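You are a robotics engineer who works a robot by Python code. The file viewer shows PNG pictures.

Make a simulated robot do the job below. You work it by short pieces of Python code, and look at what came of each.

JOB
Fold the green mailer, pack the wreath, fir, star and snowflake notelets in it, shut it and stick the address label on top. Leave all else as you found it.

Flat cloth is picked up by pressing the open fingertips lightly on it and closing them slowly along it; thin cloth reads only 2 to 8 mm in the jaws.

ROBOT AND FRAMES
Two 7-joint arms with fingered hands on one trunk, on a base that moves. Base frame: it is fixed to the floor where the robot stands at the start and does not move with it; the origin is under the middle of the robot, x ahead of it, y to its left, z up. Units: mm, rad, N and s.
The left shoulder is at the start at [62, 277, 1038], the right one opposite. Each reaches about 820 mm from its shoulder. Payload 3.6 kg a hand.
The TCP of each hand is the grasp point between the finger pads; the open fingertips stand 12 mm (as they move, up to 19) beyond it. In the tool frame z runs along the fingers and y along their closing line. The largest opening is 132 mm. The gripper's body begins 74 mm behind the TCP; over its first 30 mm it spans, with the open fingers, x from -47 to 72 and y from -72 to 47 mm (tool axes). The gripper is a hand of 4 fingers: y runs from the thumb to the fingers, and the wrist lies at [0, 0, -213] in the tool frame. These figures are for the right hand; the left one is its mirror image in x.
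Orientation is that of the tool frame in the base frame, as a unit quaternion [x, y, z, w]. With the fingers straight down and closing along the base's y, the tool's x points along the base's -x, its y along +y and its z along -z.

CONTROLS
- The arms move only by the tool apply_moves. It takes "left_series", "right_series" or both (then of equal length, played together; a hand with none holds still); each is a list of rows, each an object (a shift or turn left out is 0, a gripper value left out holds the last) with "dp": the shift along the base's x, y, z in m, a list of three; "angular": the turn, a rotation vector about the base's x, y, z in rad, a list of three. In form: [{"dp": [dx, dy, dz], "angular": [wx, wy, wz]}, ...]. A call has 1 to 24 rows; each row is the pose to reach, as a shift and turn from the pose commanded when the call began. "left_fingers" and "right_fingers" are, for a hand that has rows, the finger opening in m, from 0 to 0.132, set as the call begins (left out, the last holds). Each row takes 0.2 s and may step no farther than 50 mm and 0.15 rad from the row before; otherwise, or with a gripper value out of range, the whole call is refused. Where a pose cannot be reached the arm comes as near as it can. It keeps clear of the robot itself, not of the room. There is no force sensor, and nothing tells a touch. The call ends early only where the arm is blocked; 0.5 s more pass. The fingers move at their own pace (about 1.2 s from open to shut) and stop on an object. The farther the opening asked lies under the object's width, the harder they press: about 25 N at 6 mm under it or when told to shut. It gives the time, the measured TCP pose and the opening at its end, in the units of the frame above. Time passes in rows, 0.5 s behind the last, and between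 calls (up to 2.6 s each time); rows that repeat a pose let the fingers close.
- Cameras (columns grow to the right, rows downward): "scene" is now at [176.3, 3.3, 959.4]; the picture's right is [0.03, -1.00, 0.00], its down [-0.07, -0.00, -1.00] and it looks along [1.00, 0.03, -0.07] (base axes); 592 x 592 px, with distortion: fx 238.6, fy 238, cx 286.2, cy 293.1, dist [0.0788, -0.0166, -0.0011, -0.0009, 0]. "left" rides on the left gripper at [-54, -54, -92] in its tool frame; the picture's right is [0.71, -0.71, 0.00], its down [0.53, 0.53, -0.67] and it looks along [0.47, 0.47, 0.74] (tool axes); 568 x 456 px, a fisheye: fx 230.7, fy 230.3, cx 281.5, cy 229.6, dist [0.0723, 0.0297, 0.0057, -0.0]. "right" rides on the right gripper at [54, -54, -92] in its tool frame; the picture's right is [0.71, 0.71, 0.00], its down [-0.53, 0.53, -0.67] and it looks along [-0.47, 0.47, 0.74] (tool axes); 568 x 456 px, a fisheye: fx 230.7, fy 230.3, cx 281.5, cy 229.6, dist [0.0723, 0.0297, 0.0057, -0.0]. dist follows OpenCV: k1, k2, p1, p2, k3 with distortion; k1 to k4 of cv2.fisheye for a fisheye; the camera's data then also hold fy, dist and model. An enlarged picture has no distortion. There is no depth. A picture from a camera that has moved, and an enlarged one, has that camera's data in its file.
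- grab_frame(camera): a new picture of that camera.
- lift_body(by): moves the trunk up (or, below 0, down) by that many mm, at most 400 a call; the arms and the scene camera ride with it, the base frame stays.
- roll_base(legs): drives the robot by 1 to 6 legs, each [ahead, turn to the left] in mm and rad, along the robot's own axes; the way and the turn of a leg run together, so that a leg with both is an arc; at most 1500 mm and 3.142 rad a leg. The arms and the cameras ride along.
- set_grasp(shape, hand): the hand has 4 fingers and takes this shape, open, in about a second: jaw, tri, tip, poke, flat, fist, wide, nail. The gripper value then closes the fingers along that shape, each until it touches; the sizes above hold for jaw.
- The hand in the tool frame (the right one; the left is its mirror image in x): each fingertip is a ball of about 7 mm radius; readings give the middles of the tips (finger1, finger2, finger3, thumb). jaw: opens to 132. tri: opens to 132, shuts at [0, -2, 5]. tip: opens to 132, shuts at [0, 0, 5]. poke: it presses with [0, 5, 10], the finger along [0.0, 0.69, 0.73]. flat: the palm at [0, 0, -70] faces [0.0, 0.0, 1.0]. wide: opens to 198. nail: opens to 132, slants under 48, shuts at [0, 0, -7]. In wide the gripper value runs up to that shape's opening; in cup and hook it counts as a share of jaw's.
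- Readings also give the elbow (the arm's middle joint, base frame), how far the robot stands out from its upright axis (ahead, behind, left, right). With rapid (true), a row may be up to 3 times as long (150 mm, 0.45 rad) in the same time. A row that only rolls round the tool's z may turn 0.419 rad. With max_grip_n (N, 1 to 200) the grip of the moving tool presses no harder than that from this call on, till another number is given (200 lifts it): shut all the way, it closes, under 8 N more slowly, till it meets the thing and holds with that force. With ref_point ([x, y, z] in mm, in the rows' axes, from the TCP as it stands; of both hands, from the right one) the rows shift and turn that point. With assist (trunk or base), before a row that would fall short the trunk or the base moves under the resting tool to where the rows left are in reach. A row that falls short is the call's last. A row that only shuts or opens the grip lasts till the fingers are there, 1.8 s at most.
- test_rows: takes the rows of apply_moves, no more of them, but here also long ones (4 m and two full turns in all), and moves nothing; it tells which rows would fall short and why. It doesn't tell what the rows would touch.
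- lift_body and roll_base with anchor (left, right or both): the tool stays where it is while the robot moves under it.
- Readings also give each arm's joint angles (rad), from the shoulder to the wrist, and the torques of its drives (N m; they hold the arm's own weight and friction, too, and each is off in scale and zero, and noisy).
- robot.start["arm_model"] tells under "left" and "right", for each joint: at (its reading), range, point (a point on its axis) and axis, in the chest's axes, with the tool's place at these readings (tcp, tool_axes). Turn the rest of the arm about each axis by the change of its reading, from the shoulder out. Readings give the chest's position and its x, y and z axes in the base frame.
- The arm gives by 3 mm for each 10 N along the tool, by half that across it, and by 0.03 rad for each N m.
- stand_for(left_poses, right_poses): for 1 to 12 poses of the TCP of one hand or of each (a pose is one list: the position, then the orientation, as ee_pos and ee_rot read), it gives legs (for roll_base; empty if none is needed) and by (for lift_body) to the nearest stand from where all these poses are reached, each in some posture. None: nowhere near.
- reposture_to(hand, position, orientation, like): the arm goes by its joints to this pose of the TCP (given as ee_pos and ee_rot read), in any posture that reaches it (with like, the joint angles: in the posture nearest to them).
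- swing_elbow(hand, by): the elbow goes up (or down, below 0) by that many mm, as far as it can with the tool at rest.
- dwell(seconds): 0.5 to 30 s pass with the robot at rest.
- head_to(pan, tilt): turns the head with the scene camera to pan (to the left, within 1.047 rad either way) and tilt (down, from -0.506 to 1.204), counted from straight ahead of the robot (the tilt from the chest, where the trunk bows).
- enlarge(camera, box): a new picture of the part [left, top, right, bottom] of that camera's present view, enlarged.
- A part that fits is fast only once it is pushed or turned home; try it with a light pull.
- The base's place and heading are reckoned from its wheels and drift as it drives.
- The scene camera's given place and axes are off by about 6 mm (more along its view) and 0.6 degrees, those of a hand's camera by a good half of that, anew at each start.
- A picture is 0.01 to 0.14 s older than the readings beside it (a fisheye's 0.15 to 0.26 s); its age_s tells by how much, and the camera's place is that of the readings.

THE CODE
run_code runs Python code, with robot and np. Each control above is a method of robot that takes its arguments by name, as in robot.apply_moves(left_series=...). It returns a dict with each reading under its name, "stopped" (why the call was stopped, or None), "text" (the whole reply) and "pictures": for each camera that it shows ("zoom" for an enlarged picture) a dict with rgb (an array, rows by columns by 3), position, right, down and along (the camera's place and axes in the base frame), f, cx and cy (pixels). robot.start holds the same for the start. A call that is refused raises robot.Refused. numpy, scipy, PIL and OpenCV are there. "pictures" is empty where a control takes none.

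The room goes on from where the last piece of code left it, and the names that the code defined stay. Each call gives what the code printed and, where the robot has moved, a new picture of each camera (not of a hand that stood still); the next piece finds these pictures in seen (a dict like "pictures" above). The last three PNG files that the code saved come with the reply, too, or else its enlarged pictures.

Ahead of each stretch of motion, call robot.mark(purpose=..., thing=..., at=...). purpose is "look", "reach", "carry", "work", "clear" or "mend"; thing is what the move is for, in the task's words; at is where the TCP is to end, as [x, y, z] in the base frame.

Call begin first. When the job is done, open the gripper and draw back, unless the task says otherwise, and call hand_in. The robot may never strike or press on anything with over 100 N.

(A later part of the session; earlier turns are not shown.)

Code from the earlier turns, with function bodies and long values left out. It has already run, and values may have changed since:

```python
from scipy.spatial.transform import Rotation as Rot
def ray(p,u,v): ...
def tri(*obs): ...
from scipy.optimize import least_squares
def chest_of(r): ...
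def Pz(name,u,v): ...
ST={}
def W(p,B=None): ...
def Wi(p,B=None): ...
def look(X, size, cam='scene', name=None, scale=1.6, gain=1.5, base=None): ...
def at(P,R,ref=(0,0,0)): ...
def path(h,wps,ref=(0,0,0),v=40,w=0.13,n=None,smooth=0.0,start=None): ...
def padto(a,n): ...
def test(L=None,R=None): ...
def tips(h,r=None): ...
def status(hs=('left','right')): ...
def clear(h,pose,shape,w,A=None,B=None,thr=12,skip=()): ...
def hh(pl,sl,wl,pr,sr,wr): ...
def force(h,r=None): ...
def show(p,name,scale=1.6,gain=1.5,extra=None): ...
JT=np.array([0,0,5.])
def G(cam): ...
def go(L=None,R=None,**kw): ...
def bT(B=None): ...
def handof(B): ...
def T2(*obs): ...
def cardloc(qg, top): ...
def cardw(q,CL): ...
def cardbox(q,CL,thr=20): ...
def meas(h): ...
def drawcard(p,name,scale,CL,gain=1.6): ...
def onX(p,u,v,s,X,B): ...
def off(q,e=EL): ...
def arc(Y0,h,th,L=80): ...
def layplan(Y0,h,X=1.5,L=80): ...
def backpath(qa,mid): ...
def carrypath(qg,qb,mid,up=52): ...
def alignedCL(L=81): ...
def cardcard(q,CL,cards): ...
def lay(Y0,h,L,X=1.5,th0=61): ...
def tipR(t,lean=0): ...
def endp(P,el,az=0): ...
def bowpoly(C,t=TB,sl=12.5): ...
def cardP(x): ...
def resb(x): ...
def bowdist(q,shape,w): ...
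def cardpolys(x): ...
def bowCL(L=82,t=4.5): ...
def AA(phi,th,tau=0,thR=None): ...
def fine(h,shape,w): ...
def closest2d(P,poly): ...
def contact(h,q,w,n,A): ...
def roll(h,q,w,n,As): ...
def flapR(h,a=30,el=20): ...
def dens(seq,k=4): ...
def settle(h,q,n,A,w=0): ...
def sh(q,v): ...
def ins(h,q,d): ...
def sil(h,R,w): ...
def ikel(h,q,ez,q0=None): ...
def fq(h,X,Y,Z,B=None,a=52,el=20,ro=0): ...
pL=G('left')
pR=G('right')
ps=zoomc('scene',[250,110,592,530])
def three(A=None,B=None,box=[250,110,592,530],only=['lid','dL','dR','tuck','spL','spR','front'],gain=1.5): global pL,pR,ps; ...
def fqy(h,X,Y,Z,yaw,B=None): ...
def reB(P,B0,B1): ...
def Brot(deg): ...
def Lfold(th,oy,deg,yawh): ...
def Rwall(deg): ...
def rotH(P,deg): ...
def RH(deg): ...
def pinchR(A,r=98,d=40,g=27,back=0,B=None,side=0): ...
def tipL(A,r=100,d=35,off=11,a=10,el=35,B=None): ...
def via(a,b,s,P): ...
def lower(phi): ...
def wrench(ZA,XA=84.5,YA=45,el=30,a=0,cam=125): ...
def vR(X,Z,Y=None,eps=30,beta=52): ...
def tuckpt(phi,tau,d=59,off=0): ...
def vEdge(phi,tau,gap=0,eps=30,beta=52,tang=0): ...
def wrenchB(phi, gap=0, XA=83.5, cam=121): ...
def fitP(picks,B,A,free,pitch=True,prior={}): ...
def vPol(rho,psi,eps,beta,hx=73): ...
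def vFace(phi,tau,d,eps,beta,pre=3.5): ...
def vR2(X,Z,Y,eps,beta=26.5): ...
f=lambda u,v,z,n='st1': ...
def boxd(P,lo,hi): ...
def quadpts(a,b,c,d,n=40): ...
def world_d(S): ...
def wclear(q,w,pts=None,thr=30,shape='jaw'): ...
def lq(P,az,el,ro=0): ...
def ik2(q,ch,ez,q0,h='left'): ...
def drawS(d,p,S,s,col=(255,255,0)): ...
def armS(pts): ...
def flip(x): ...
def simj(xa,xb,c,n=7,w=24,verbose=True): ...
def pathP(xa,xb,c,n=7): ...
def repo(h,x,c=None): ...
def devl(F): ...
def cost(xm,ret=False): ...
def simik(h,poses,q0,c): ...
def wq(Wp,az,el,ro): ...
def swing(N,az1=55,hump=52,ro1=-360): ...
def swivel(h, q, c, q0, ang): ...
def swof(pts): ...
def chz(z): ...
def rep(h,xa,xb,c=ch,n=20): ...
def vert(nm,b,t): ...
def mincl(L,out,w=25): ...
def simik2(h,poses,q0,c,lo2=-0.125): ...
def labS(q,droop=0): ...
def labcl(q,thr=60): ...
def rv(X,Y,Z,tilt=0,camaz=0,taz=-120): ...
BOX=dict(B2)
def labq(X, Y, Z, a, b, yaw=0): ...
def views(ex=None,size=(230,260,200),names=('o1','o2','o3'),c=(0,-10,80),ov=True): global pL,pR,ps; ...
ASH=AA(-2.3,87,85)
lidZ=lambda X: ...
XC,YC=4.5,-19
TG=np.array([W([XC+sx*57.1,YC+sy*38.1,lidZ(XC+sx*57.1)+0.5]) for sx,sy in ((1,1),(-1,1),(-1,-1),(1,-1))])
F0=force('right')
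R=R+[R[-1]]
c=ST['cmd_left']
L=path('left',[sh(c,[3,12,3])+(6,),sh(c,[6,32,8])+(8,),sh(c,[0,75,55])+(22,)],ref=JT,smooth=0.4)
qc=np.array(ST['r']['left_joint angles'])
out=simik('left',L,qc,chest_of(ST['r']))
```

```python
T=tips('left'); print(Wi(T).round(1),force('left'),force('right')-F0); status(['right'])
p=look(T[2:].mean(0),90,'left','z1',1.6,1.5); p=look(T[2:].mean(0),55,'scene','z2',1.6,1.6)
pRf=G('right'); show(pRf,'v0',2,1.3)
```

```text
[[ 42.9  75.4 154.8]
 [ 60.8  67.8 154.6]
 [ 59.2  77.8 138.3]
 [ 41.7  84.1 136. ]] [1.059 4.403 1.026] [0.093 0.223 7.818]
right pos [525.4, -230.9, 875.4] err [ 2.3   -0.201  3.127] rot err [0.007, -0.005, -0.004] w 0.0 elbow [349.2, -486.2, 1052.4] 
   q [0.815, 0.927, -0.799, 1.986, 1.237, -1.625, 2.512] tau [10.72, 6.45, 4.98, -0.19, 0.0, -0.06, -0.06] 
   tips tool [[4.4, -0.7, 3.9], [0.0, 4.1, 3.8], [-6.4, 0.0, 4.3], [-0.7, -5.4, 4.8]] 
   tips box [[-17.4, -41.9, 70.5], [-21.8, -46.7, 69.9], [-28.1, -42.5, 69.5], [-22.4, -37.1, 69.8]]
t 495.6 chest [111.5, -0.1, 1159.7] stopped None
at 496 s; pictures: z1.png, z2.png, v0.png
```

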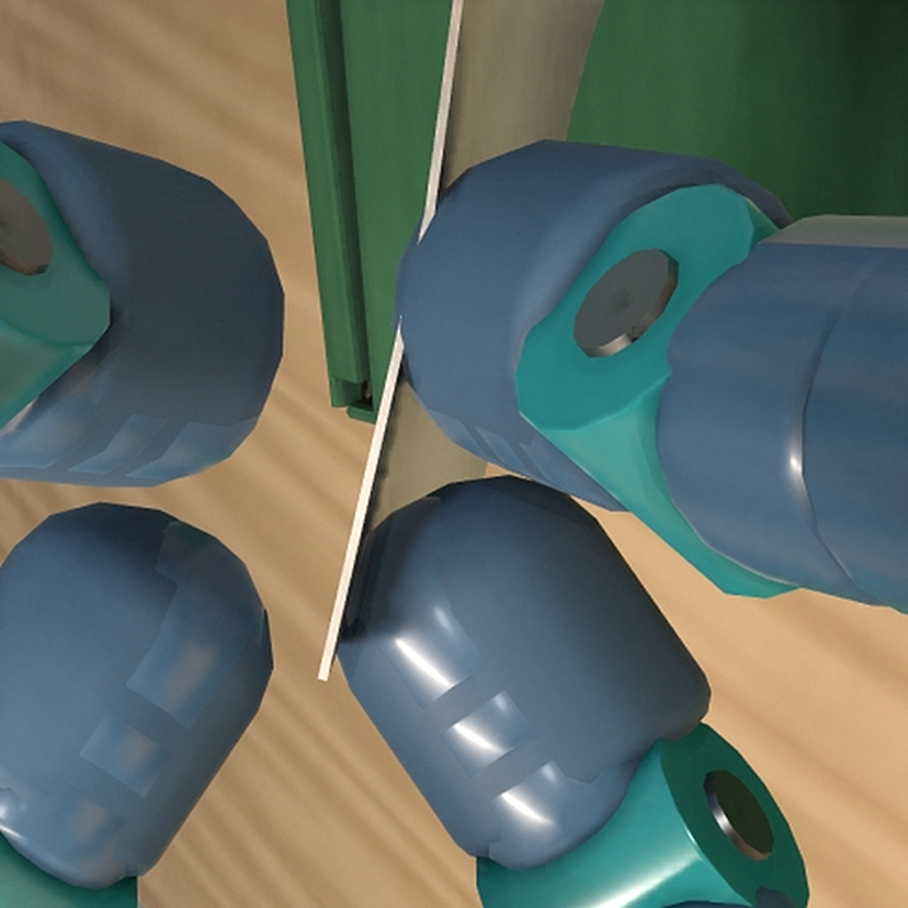

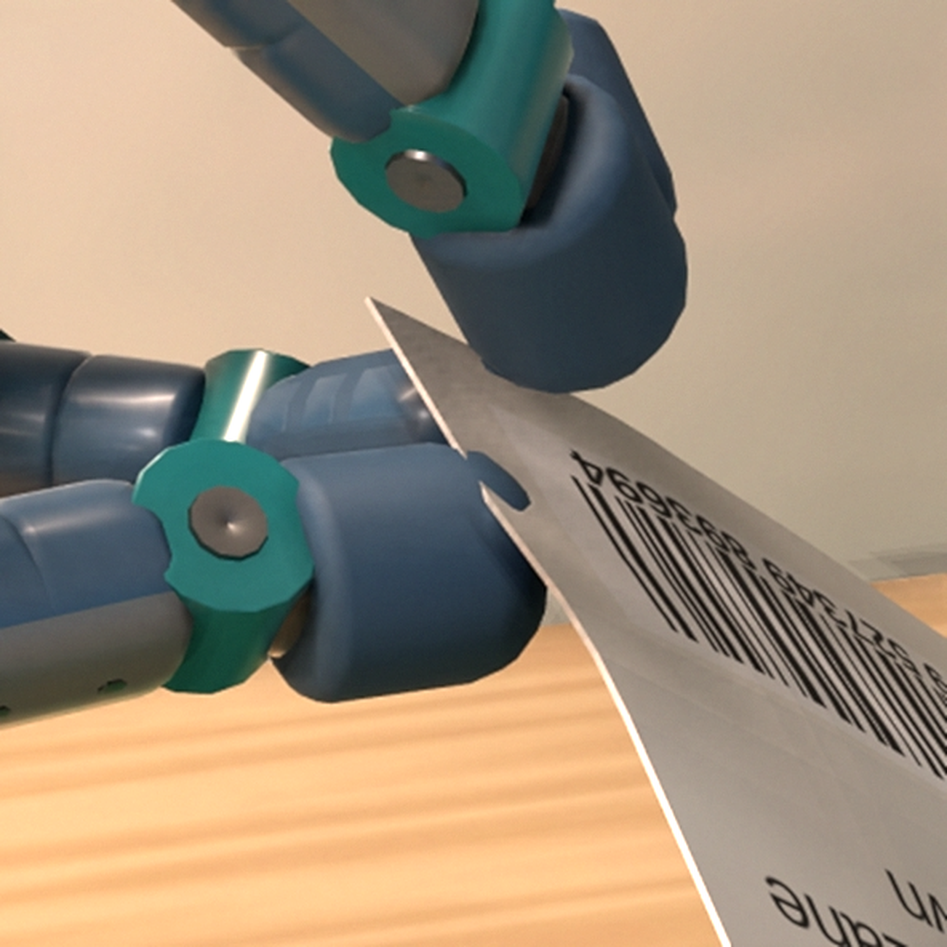

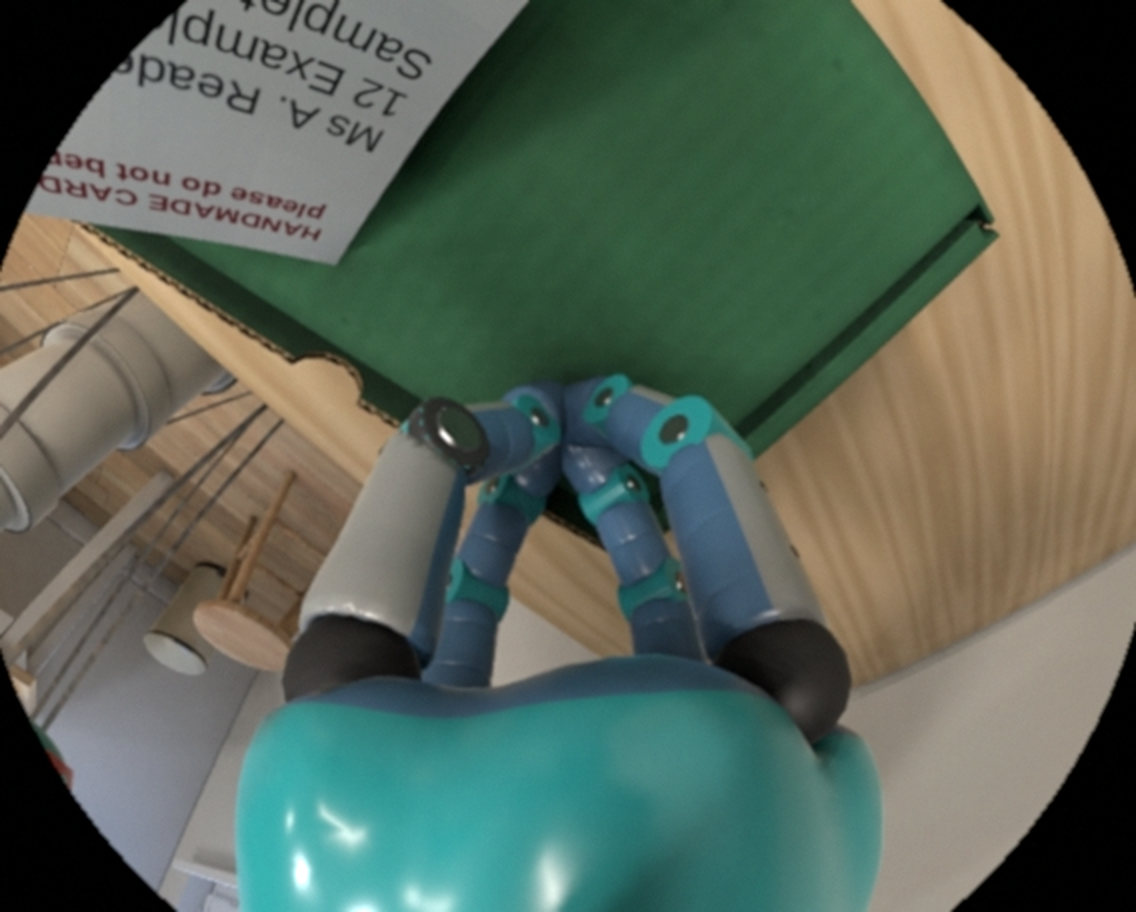

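```python
pk=[(ps,160,876,1.8,'lid',[276,102.8],-1.2),(ps,497,384,1.8,'lid',[137.4,-102.8],-1.2),(ps,832,567,1.8,'lid',[276,-102.8],-1.2),(pL,904,497,2,'lid',[137.4,102.8],-1.2),(pRf,968,209,2,'lid',[137.4,-102.8],-1.2),(ps,888,570,1.8,'front',[-135.7,-110.5],0),(ps,147,912,1.8,'front',[-135.7,110.5],0)]
BOXold=dict(BOX); B2,B3,A2=fitP(pk,BOX,AA(-2.3,87,85),['lid'],pitch=False); BOX=dict(B2)
fR,e=T2((ps,267,590,1.8),(pL,692,45,2)); print('farR',Wi(fR).round(1),e)
fL,e=T2((ps,461,659,1.8),(pRf,336,264,2)); print('farL',Wi(fL).round(1),e,np.linalg.norm(fL-fR))
nR,e=tri(Pz('z2',368,299),Pz('z1',324,680)); print('nearR',Wi(nR).round(1),e,np.linalg.norm(nR-fR))
o,d=ray(ps,(278+.5)/1.8-.5,(345+.5)/1.8-.5); s=least_squares(lambda t:[np.linalg.norm(o+d*t[0]-nR)-75.5,np.linalg.norm(o+d*t[0]-fL)-113.5],[420.]); nL=o+d*s.x[0]; print('nearL',Wi(nL).round(1),s.fun)
print(Wi(tips('left')).round(1),Wi(tips('right')).round(1))
views(np.array([nR,fR,fL,nL]),size=(240,0,300),c=(0,0,80))
```

```text
{'x': 549.686, 'y': -158.6, 'z': 801.3, 'yaw': 0.251} pitch -0.0 {'lid': np.float64(94.2)} phi -2.1 [0.5 0.6 0.7 0.9 0.5 0.5 1.2]
farR [-50.   68.8 106.5] [0.3, 0.3]
farL [-41.9  10.4  63. ] [1.0, 1.0] 73.26349253223096
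nearR [ 55.   52.9 147.8] [0.3, 0.3] 113.97427876650309
nearL [ 63.3  -7.1 104.1] [-0.756  0.795]
[[ 37.4  45.5 154.8]
 [ 54.3  35.7 154.6]
 [ 54.   45.9 138.3]
 [ 37.3  54.2 136. ]] [[-36.8 -63.5  70.5]
 [-41.7 -67.7  69.9]
 [-47.5 -62.8  69.5]
 [-41.2 -58.2  69.8]]
at 496 s; pictures: o1.png, o2.png, o3.png
```

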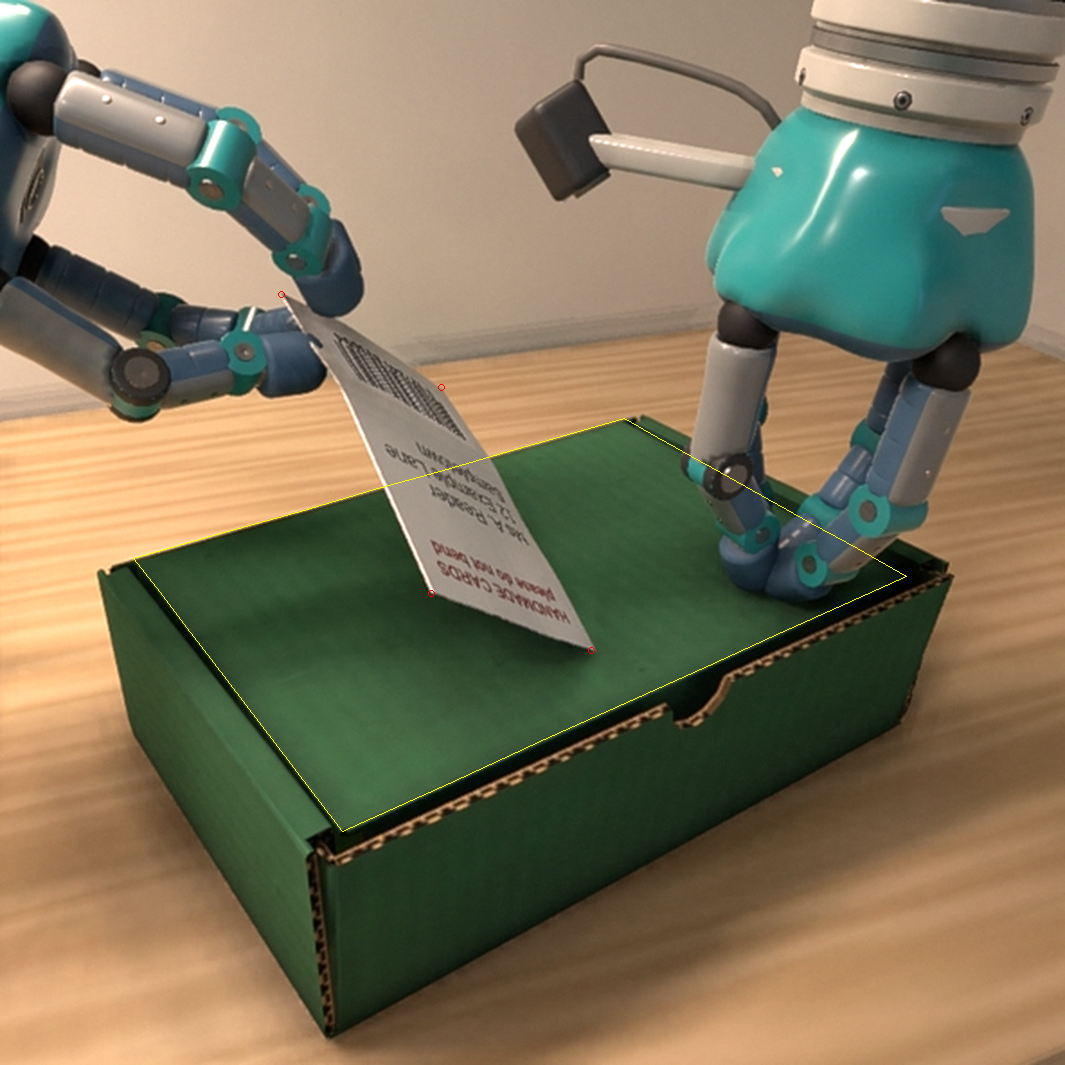

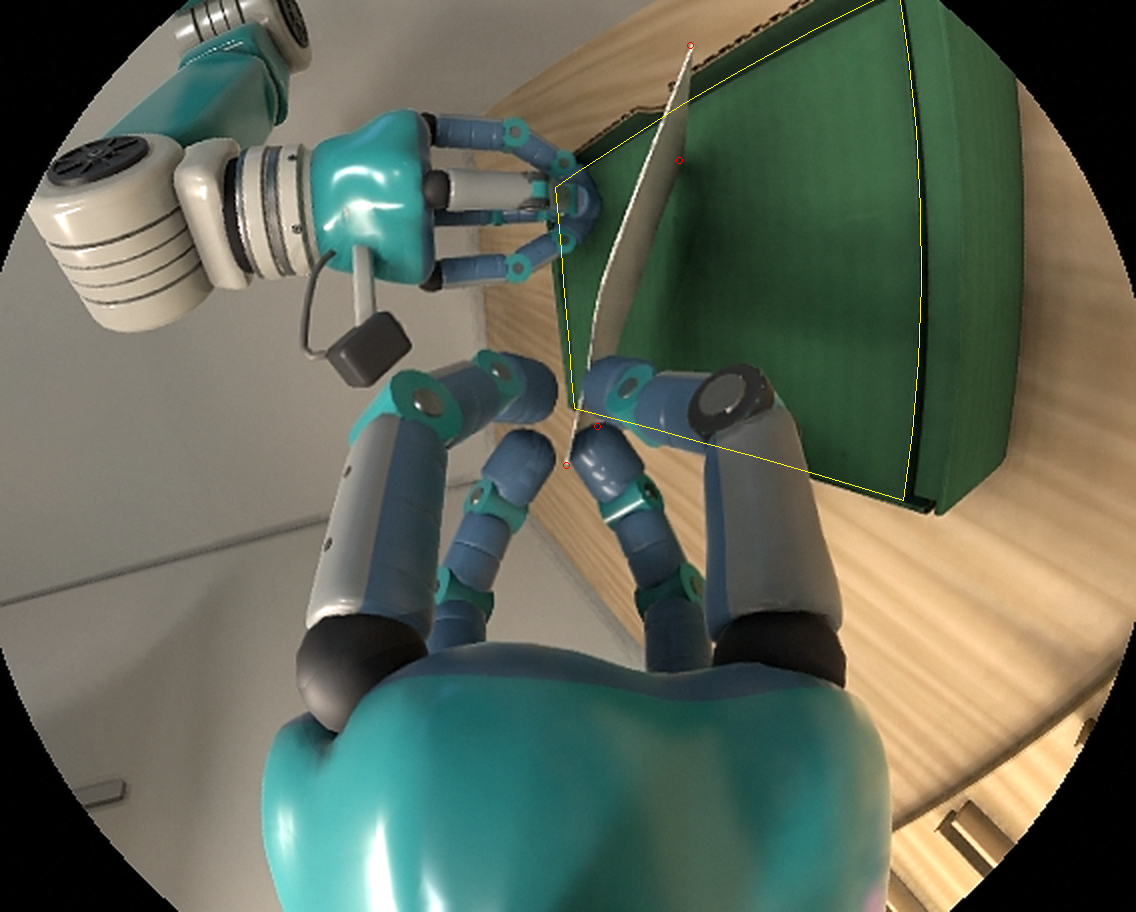

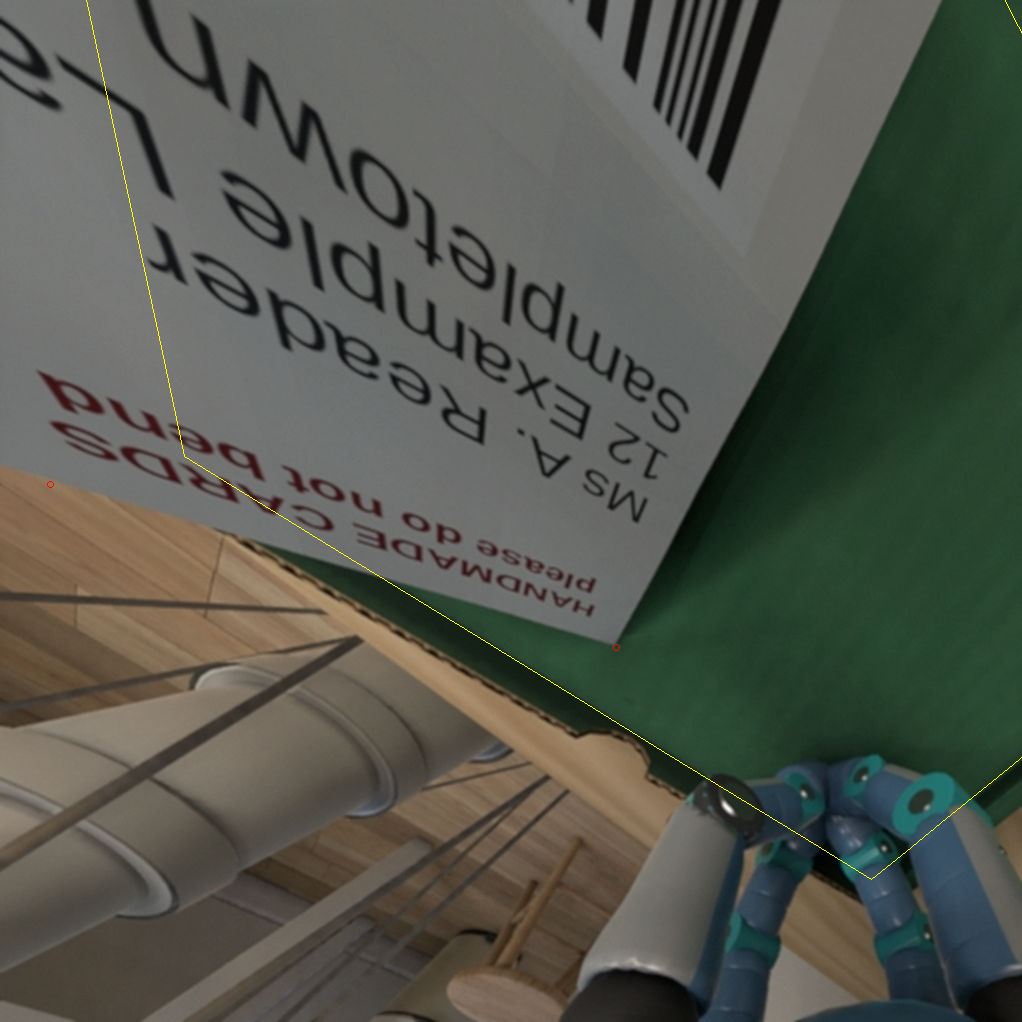

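```python
c=ST['cmd_left']; m=meas('left'); errL=m[0]-c[0]; LT=(np.array([nR,fR,fL,nL])-m[0])@m[1]; print(LT.round(1))
F3=np.array(ST['r']['left_fingertips'][2])
def rotb(q,rv_,ref=JT):
    Rb=bT()[0]; Rw=Rb@Rot.from_rotvec(np.radians(rv_)).as_matrix()@Rb.T; P=q[0]+q[1]@ref; return at(P,Rw@q[1],ref)
q1=sh(rotb(c,[-4,13,0]),[0,-3,6]); q2=sh(rotb(c,[-4,13,0]),[4,-45,0])
for q in (q1,q2): print(Wi(LT@q[1].T+q[0]+errL).round(1).tolist())
L=path('left',[q1+(5,),q2+(12,)],ref=JT,smooth=0.4,w=0.07)
R=path('right',[rv(-42,-63,82,6,38)+(7,),rv(-35,-95,125,15,38)+(18,)],ref=JT,smooth=0.4)
print(min(hh(a,'jaw',19,b,'jaw',0) for a,b in zip(L,padto(R,len(L)))))
robot.mark(purpose='mend',thing='address label: bring it back over its place on the lid',at=L[-1][0].tolist())
r=go(L,R); m=meas('left')
views(LT@m[1].T+m[0],size=(240,0,300),c=(0,0,80))
```

```text
[[  4.9   1.6  -6.1]
 [-42.2 -89.6  43.5]
 [ -7.  -74.1 105.9]
 [ 40.3  18.1  57.6]]
[[55.3, 50.0, 151.2], [-56.4, 63.3, 133.0], [-57.4, 2.0, 92.9], [54.5, -12.9, 111.0]]
[[59.3, 8.0, 145.2], [-52.4, 21.3, 127.0], [-53.4, -40.0, 86.9], [58.5, -54.9, 105.0]]
(49.7, 'f1', 'cam')
7 rows: every row is in reach
left pos [600.1, -139.6, 946.6] err [-1.446 -0.147  1.16 ] rot err [-0.005, -0.001, -0.002] w 17.7 elbow [411.0, 204.3, 1013.1] 
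   q [1.056, -0.044, -0.403, 0.749, 1.688, -1.316, -0.36] tau [15.28, 0.73, 0.17, 4.29, 0.48, 0.09, 0.07] 
   tips tool [[-12.7, 0.3, 4.0], [-0.5, 15.5, 4.8], [10.6, -0.1, 4.2], [0.3, -15.7, 5.5]] 
   tips box [[44.8, 3.0, 154.9], [61.3, -6.9, 151.7], [57.3, 2.0, 135.2], [40.5, 10.3, 136.0]]
right pos [540.6, -261.1, 931.7] err [ 1.559 -0.537  0.57 ] rot err [-0.001, 0.003, -0.001] w 0.0 elbow [327.8, -516.9, 1076.0] 
   q [0.785, 1.054, -0.618, 1.969, 1.433, -1.574, 2.377] tau [13.7, 7.01, 6.78, -0.26, 0.05, 0.24, -0.03] 
   tips tool [[4.4, -0.7, 3.9], [0.0, 5.1, 4.2], [-6.4, 0.0, 4.3], [-0.7, -5.4, 4.8]] 
   tips box [[-29.4, -96.1, 127.2], [-34.4, -101.0, 125.1], [-40.0, -95.1, 125.6], [-33.7, -90.6, 127.0]]
t 497.5 chest [111.7, -0.2, 1159.7] stopped None
at 498 s; pictures: scene, right, left, o1.png, o2.png, o3.png
```

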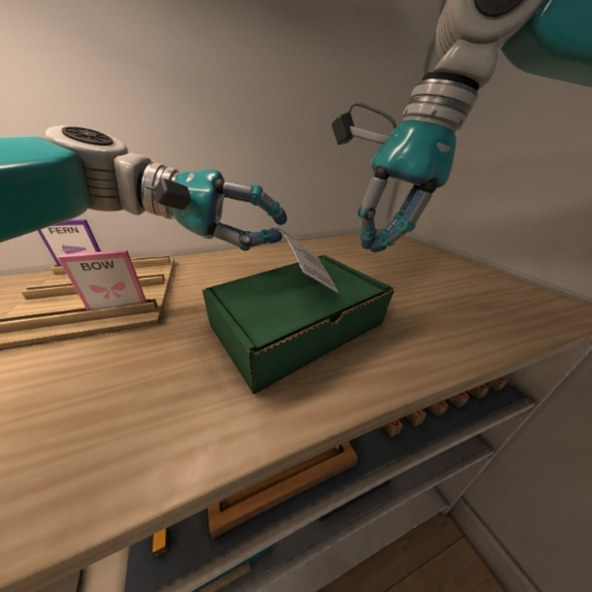

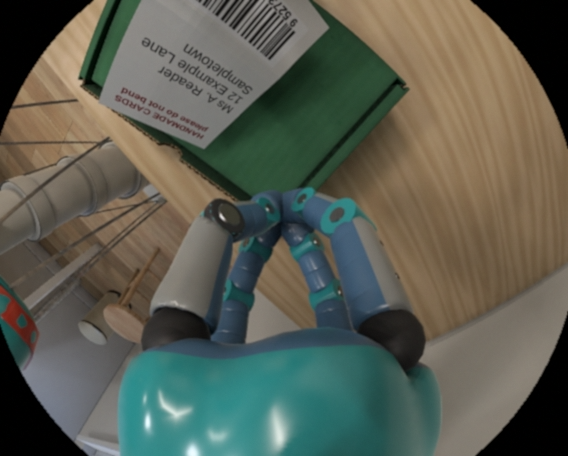

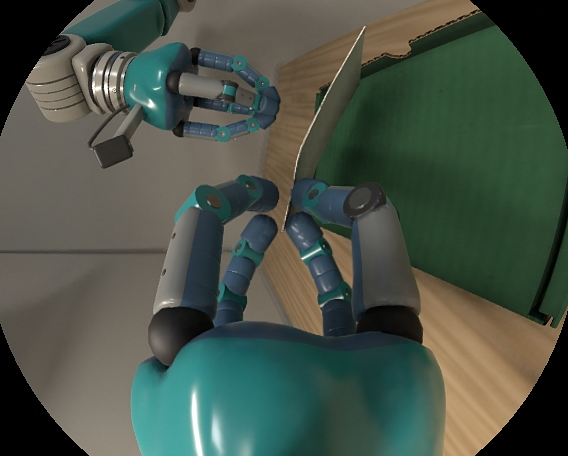

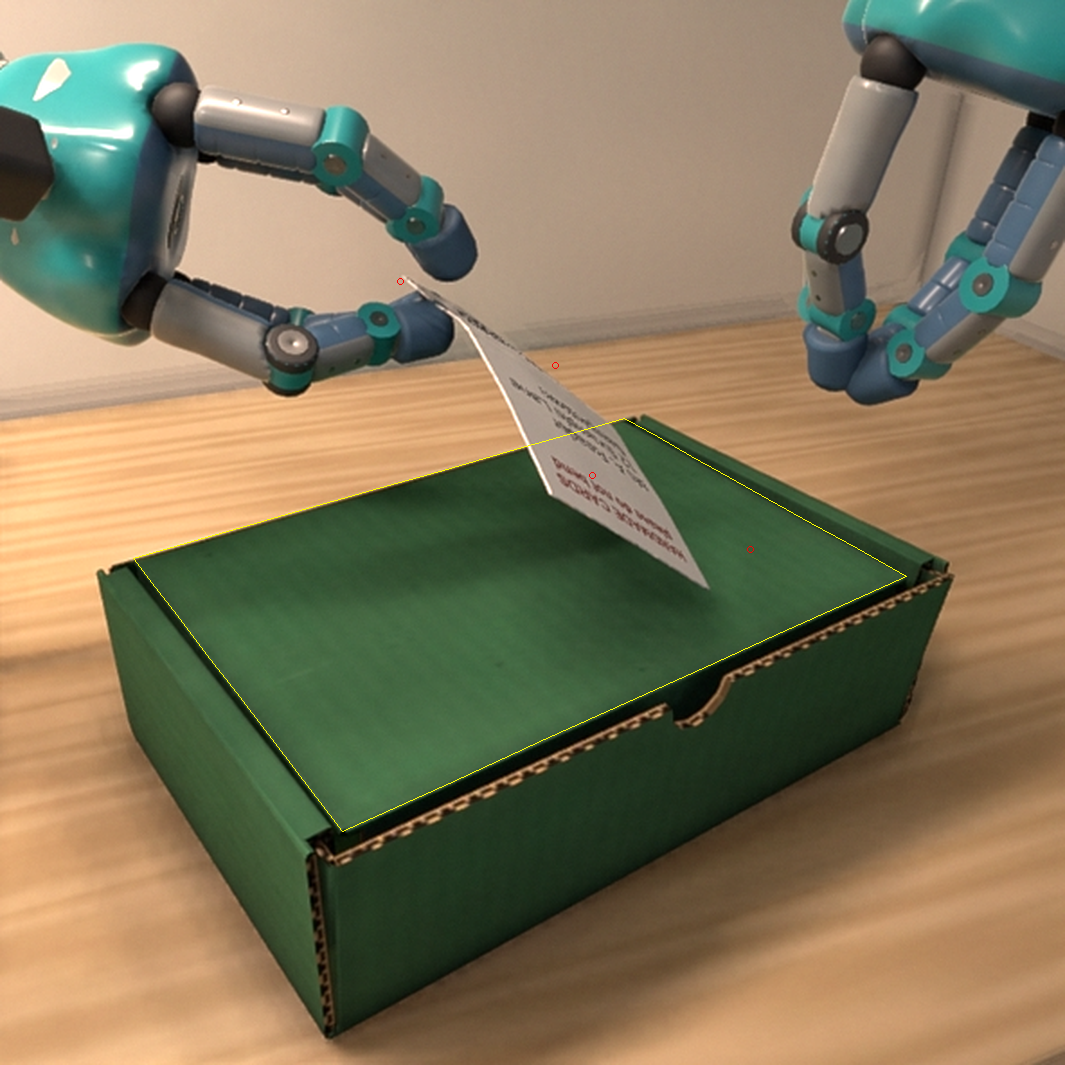

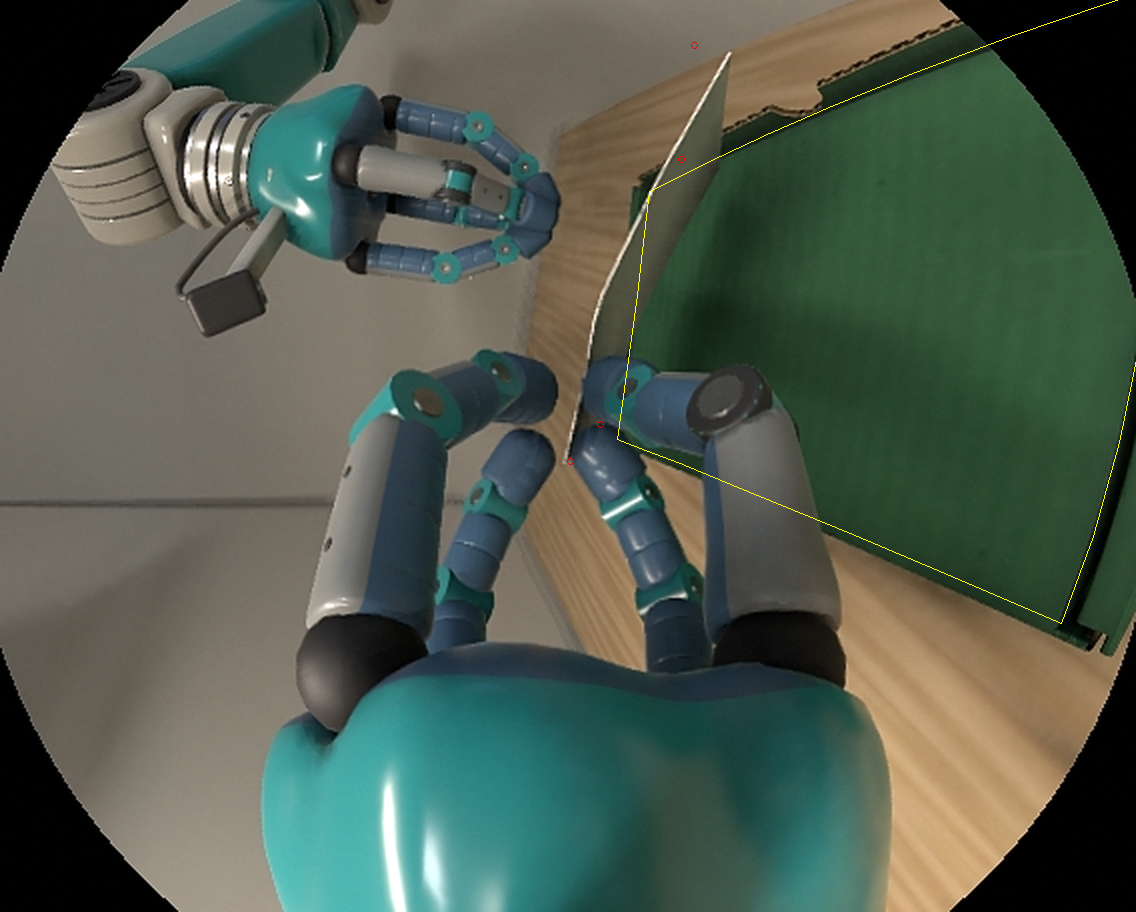

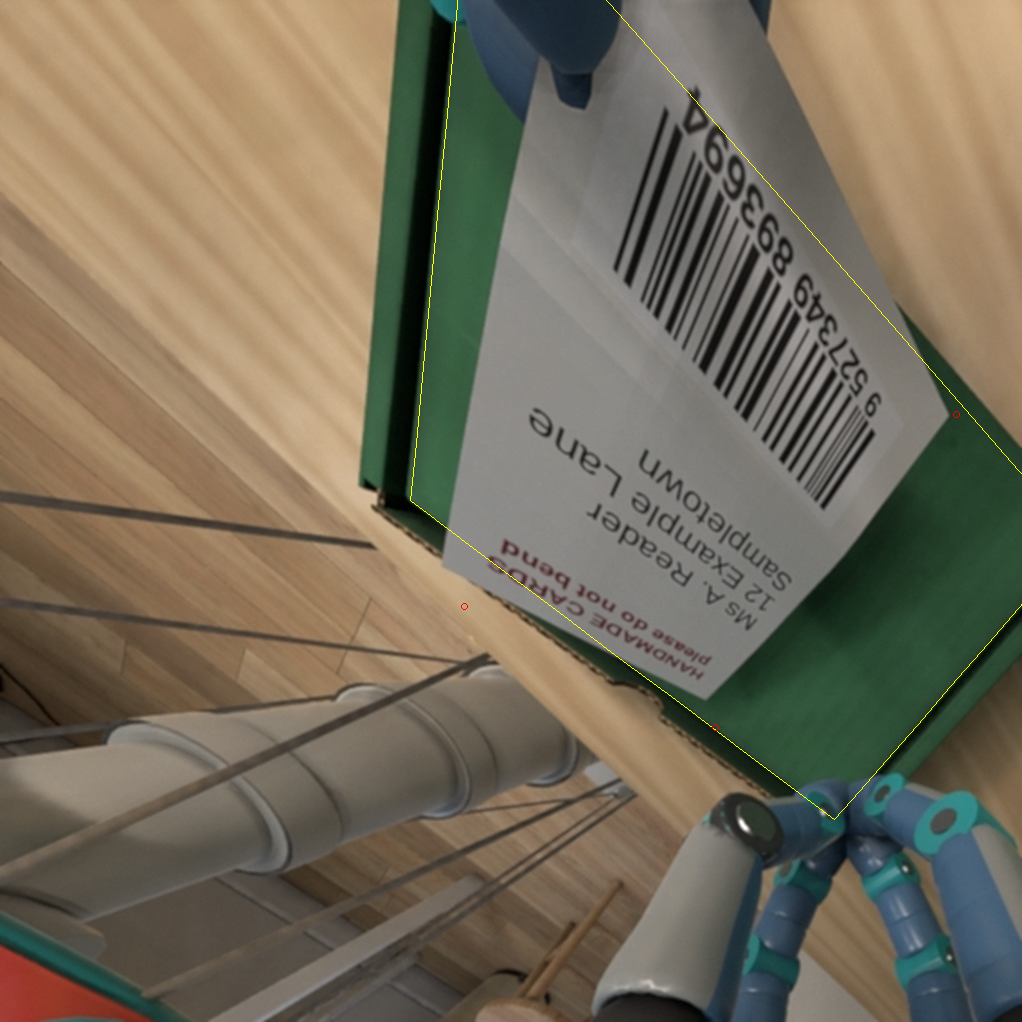

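```python
fR,e=T2((ps,551,495,1.8),(pL,730,53,2),(pR,443,566,1.8)); print('farR',Wi(fR).round(1),e)
fL,e=T2((ps,709,588,1.8),(pR,707,699,1.8)); print('farL',Wi(fL).round(1),e,np.linalg.norm(fL-fR))
nR=LT[0]@m[1].T+m[0]; print('nearR',Wi(nR).round(1),np.linalg.norm(nR-fR))
o,d=ray(pR,(949+.5)/1.8-.5,(413+.5)/1.8-.5)
for z in (100,105,110,115):
    P=o+d*(801.3+z-o[2])/d[2]; print('nearL',Wi(P).round(1),np.linalg.norm(P-nR).round(1),np.linalg.norm(P-fL).round(1))
print(Wi(tips('left')).round(1)); z=Wi(m[0]+m[1][:,2])-Wi(m[0]); print('hand az,el in box',np.degrees(np.arctan2(z[1],z[0])),np.degrees(np.arcsin(-z[2])))
```

```text
farR [-46.7  32.4 121.4] [0.7, 0.9, 1.0]
farL [-49.1 -27.4  74.7] [0.3, 0.3] 75.92290828291266
nearR [ 60.3   9.8 143.7] 111.68382974355706
nearL [ 59.9 -51.2 100. ] 75.0 114.4
nearL [ 58.2 -52.  105. ] 72.9 114.2
nearL [ 56.6 -52.7 110. ] 71.1 114.3
nearL [ 54.9 -53.5 115. ] 69.7 114.6
[[ 44.8   3.  154.9]
 [ 61.3  -6.9 151.7]
 [ 57.3   2.  135.2]
 [ 40.5  10.3 136. ]]
hand az,el in box -121.125816883353 16.694540108616003
at 498 s; pictures: none, as the robot has not moved
```

```python
c=ST['cmd_left']; m=meas('left'); errL=m[0]-c[0]; NR=(nR-m[0])@m[1]
def lp(X,Y,Z,da=0,db=0):
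    Rb=bT()[0]; Rw=Rb@Rot.from_rotvec(np.radians([da,-db,0])).as_matrix()@Rb.T; return at(W([X,Y,Z]),Rw@M0[1],NR)
M0=m
wps=[lp(57,-19,136)+(10,),lp(57,-19.5,130)+(4,),lp(60.5,5,109)+(7,),lp(61.3,12,97,5)+(6,),lp(61.6,15.5,88,11)+(5,)]
L=path('left',wps,ref=NR,smooth=0.3,start=m)
for q in L: print(Wi(q[0]+q[1]@NR).round(1),clear('left',q,'jaw',17,ASH,thr=8))
Lc=[(q[0]-errL,q[1]) for q in L]; qc=np.array(ST['r']['left_joint angles']); ch=chest_of(ST['r']); out=simik('left',Lc,qc,ch); print(out[-1][0].round(2),mincl(Lc,out,17)); test(Lc)
```

```text
[ 59.3   0.6 141.3] {}
[ 58.2  -8.6 138.8] {}
[ 57.2 -17.2 136.2] {}
[ 57.  -19.3 132.7] {}
[ 57.2 -17.9 128.7] {}
[ 57.9 -13.  124.4] {}
[ 58.7  -7.9 120.1] {}
[ 59.4  -2.9 115.7] {}
[ 60.1   2.2 111.4] {}
[ 60.6   6.3 106.8] {}
[ 61.    9.2 101.9] {}
[61.3 11.9 97. ] {'back:f3': 4.1, 'lid:f3': 4.1}
[61.5 13.8 92.5] {'back:f3': 0.2, 'lid:f3': 0.2}
[61.6 15.5 88. ] {'back:f3': -4.0, 'lid:f3': -4.0}
[ 1.14 -0.08 -0.46  0.5   1.64 -1.33 -0.4 ] (14.4, 'bow:body')
14 rows: every row is in reach
at 498 s; pictures: scene
```

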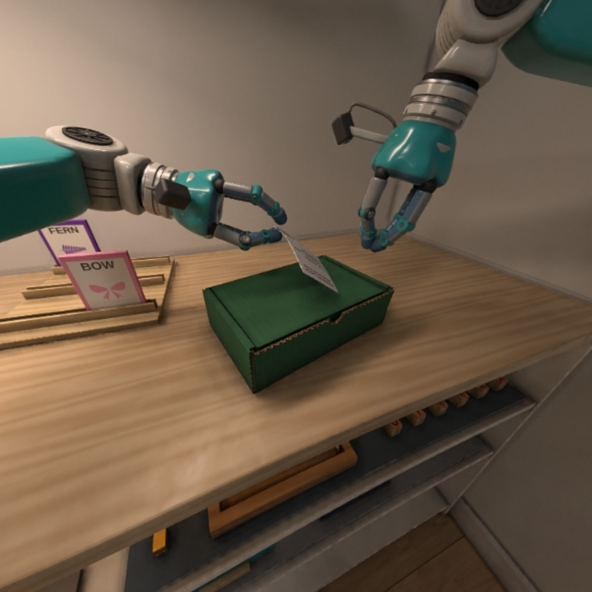

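```python
for da,db,Z_ in ((11,0,92),(18,0,90),(18,8,90),(25,8,86),(35,10,82),(35,20,82),(45,15,78),(45,30,78),(30,40,84),(20,50,88)):
    q=lp(61.6,15.5,Z_,da,db); Ls=path('left',[q],ref=NR,start=L[-3]); x,p_=simik('left',Ls,out[-3][0],ch)[-1]; z=bT()[0].T@q[1][:,2]
    print(da,db,'az,el',round(np.degrees(np.arctan2(z[1],z[0]))),round(np.degrees(np.arcsin(-z[2]))),'reach',round(np.linalg.norm(p_[5]-p_[1])),x.round(2),Wi(np.array(ST['r']['left_fingertips'])@q[1].T+q[0]).round().tolist(),clear('left',q,'jaw',17,ASH,thr=6),wclear(q,17,p_,thr=40))
```

```text
11 0 az,el -123 26 reach 593 [ 1.12 -0.07 -0.47  0.55  1.63 -1.33 -0.36] [[46.0, 7.0, 102.0], [63.0, -2.0, 97.0], [59.0, 10.0, 82.0], [42.0, 17.0, 85.0]] {'back:f3': 0.0, 'lid:f3': 0.0} {'bow:body': 29.2}
18 0 az,el -126 32 reach 596 [ 1.19 -0.08 -0.51  0.5   1.59 -1.35 -0.27] [[46.0, 6.0, 98.0], [63.0, -3.0, 92.0], [59.0, 11.0, 80.0], [42.0, 18.0, 83.0]] {'back:f3': -1.1, 'lid:f3': -1.1} {}
18 8 az,el -122 36 reach 584 [ 1.13 -0.04 -0.57  0.7   1.51 -1.3  -0.23] [[45.0, 6.0, 96.0], [62.0, -3.0, 93.0], [60.0, 11.0, 79.0], [43.0, 19.0, 80.0]] {'back:f3': 1.3, 'lid:f3': 1.3} {}
25 8 az,el -125 42 reach 589 [ 1.2  -0.06 -0.61  0.62  1.48 -1.33 -0.16] [[45.0, 5.0, 91.0], [62.0, -3.0, 86.0], [60.0, 12.0, 75.0], [43.0, 20.0, 77.0]] {'back:f3': -1.9, 'lid:f3': -2.6, 'lid:th': 4.6} {}
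35 10 az,el -130 51 reach 598 [ 1.33 -0.13 -0.66  0.45  1.44 -1.38 -0.1 ] [[45.0, 4.0, 85.0], [62.0, -3.0, 79.0], [60.0, 14.0, 70.0], [43.0, 21.0, 73.0]] {'back:f3': -4.0, 'lid:f2': 5.2, 'lid:f3': -6.7, 'lid:th': 0.9} {}
35 20 az,el -122 57 reach 583 [ 1.26 -0.06 -0.75  0.71  1.33 -1.34 -0.02] [[44.0, 5.0, 82.0], [62.0, -3.0, 79.0], [62.0, 14.0, 70.0], [45.0, 22.0, 70.0]] {'back:f3': -3.2, 'lid:f2': 5.2, 'lid:f3': -6.3, 'lid:th': -2.0} {}
45 15 az,el -135 62 reach 602 [ 1.48 -0.23 -0.74  0.2   1.41 -1.4  -0.11] [[45.0, 4.0, 77.0], [62.0, -2.0, 72.0], [61.0, 16.0, 66.0], [44.0, 23.0, 69.0]] {'back:f2': 4.5, 'back:f3': -5.9, 'lid:f1': 5.0, 'lid:f2': -1.8, 'lid:f3': -8.0, 'lid:th': -3.5} {}
45 30 az,el -116 71 reach 585 [ 1.34 -0.11 -0.86  0.68  1.21 -1.38  0.07] [[44.0, 6.0, 73.0], [62.0, -2.0, 72.0], [64.0, 16.0, 66.0], [48.0, 25.0, 65.0]] {'back:f2': 5.0, 'back:f3': -5.1, 'lid:f1': 0.1, 'lid:f2': -1.8, 'lid:f3': -7.8, 'lid:th': -7.3} {}
30 40 az,el -97 60 reach 546 [ 1.16  0.03 -0.86  1.07  1.11 -1.24  0.02] [[44.0, 7.0, 78.0], [60.0, -3.0, 82.0], [66.0, 13.0, 73.0], [51.0, 23.0, 67.0]] {'back:f3': -1.2, 'lid:f1': 5.6, 'lid:f3': -2.3, 'lid:th': -5.2} {}
20 50 az,el -89 52 reach 520 [ 1.05  0.09 -0.86  1.25  1.   -1.12 -0.08] [[44.0, 8.0, 81.0], [59.0, -3.0, 88.0], [67.0, 11.0, 78.0], [54.0, 21.0, 69.0]] {'back:f3': 3.8, 'lid:f3': 3.6, 'lid:th': -3.8} {}
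at 498 s; pictures: none, as the robot has not moved
```

```python
wps=[lp(57,-19,136,0,2)+(10,),lp(57,-19.5,130,0,2)+(4,),lp(60.5,5,109,4,3)+(7,),lp(61.3,11,99,10,4)+(6,),lp(61.6,14.5,91,16,6)+(5,)]
L=path('left',wps,ref=NR,smooth=0.3,start=m); print([clear('left',q,'jaw',17,ASH,thr=4) for q in L[-3:]])
Lc=[(q[0]-errL,q[1]) for q in L]; out=simik('left',Lc,qc,ch); print(out[-1][0].round(2),mincl(Lc,out,17),min(o[0][3] for o in out))
Rr=[ST['cmd_right']]*5+path('right',[rv(-35,-55,118,14,30)],ref=JT,n=len(Lc)-5,smooth=0.5); print(min(hh(a,'jaw',17,b,'jaw',0) for a,b in zip(L,Rr)))
robot.mark(purpose='mend',thing='address label: lay it on the lid again',at=Lc[-1][0].tolist())
r=go(Lc,Rr); print(force('left'))
TG=np.array([W([XC+sx*57.1,YC+sy*38.1,lidZ(XC+sx*57.1)+0.5]) for sx,sy in ((1,1),(-1,1),(-1,-1),(1,-1))])
views(TG,size=(200,0,300),c=(0,-15,70))
```

```text
[{}, {}, {'back:f3': 1.4, 'lid:f3': 1.4}]
[ 1.13 -0.05 -0.54  0.64  1.55 -1.3  -0.28] (31.5, 'bow:body') 0.45640277746939484
(73.1, 'f1', 'th')
13 rows: every row is in reach
left pos [599.9, -135.4, 892.9] err [-1.664 -0.635  2.017] rot err [-0.003, 0.003, -0.003] w 17.7 elbow [415.5, 195.2, 1028.3] 
   q [1.122, -0.051, -0.525, 0.675, 1.527, -1.316, -0.257] tau [16.09, 0.59, 0.58, 3.38, 0.46, -0.05, 0.01] 
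   tips tool [[-12.7, 0.3, 4.0], [-0.5, 15.5, 4.8], [10.6, -0.1, 4.2], [0.3, -15.7, 5.5]] 
   tips box [[44.7, 4.7, 99.1], [61.6, -4.2, 95.0], [59.2, 9.0, 81.3], [42.3, 17.0, 82.6]]
right pos [530.8, -222.7, 926.0] err [ 1.675 -0.964  1.849] rot err [0.003, 0.003, -0.006] w 0.0 elbow [348.0, -496.2, 1064.4] 
   q [0.824, 0.963, -0.668, 2.007, 1.374, -1.607, 2.637] tau [12.95, 7.03, 6.89, 0.1, 0.07, 0.34, -0.05] 
   tips tool [[4.4, -0.7, 3.9], [0.0, 5.1, 4.2], [-6.4, 0.0, 4.3], [-0.7, -5.4, 4.8]] 
   tips box [[-29.4, -57.2, 121.3], [-35.1, -61.3, 119.4], [-39.8, -54.7, 120.2], [-32.9, -51.1, 121.3]]
t 500.6 chest [111.9, -0.6, 1159.7] stopped None
[1.573 2.503 1.109]
at 501 s; pictures: scene, right, left, o1.png, o2.png, o3.png
```

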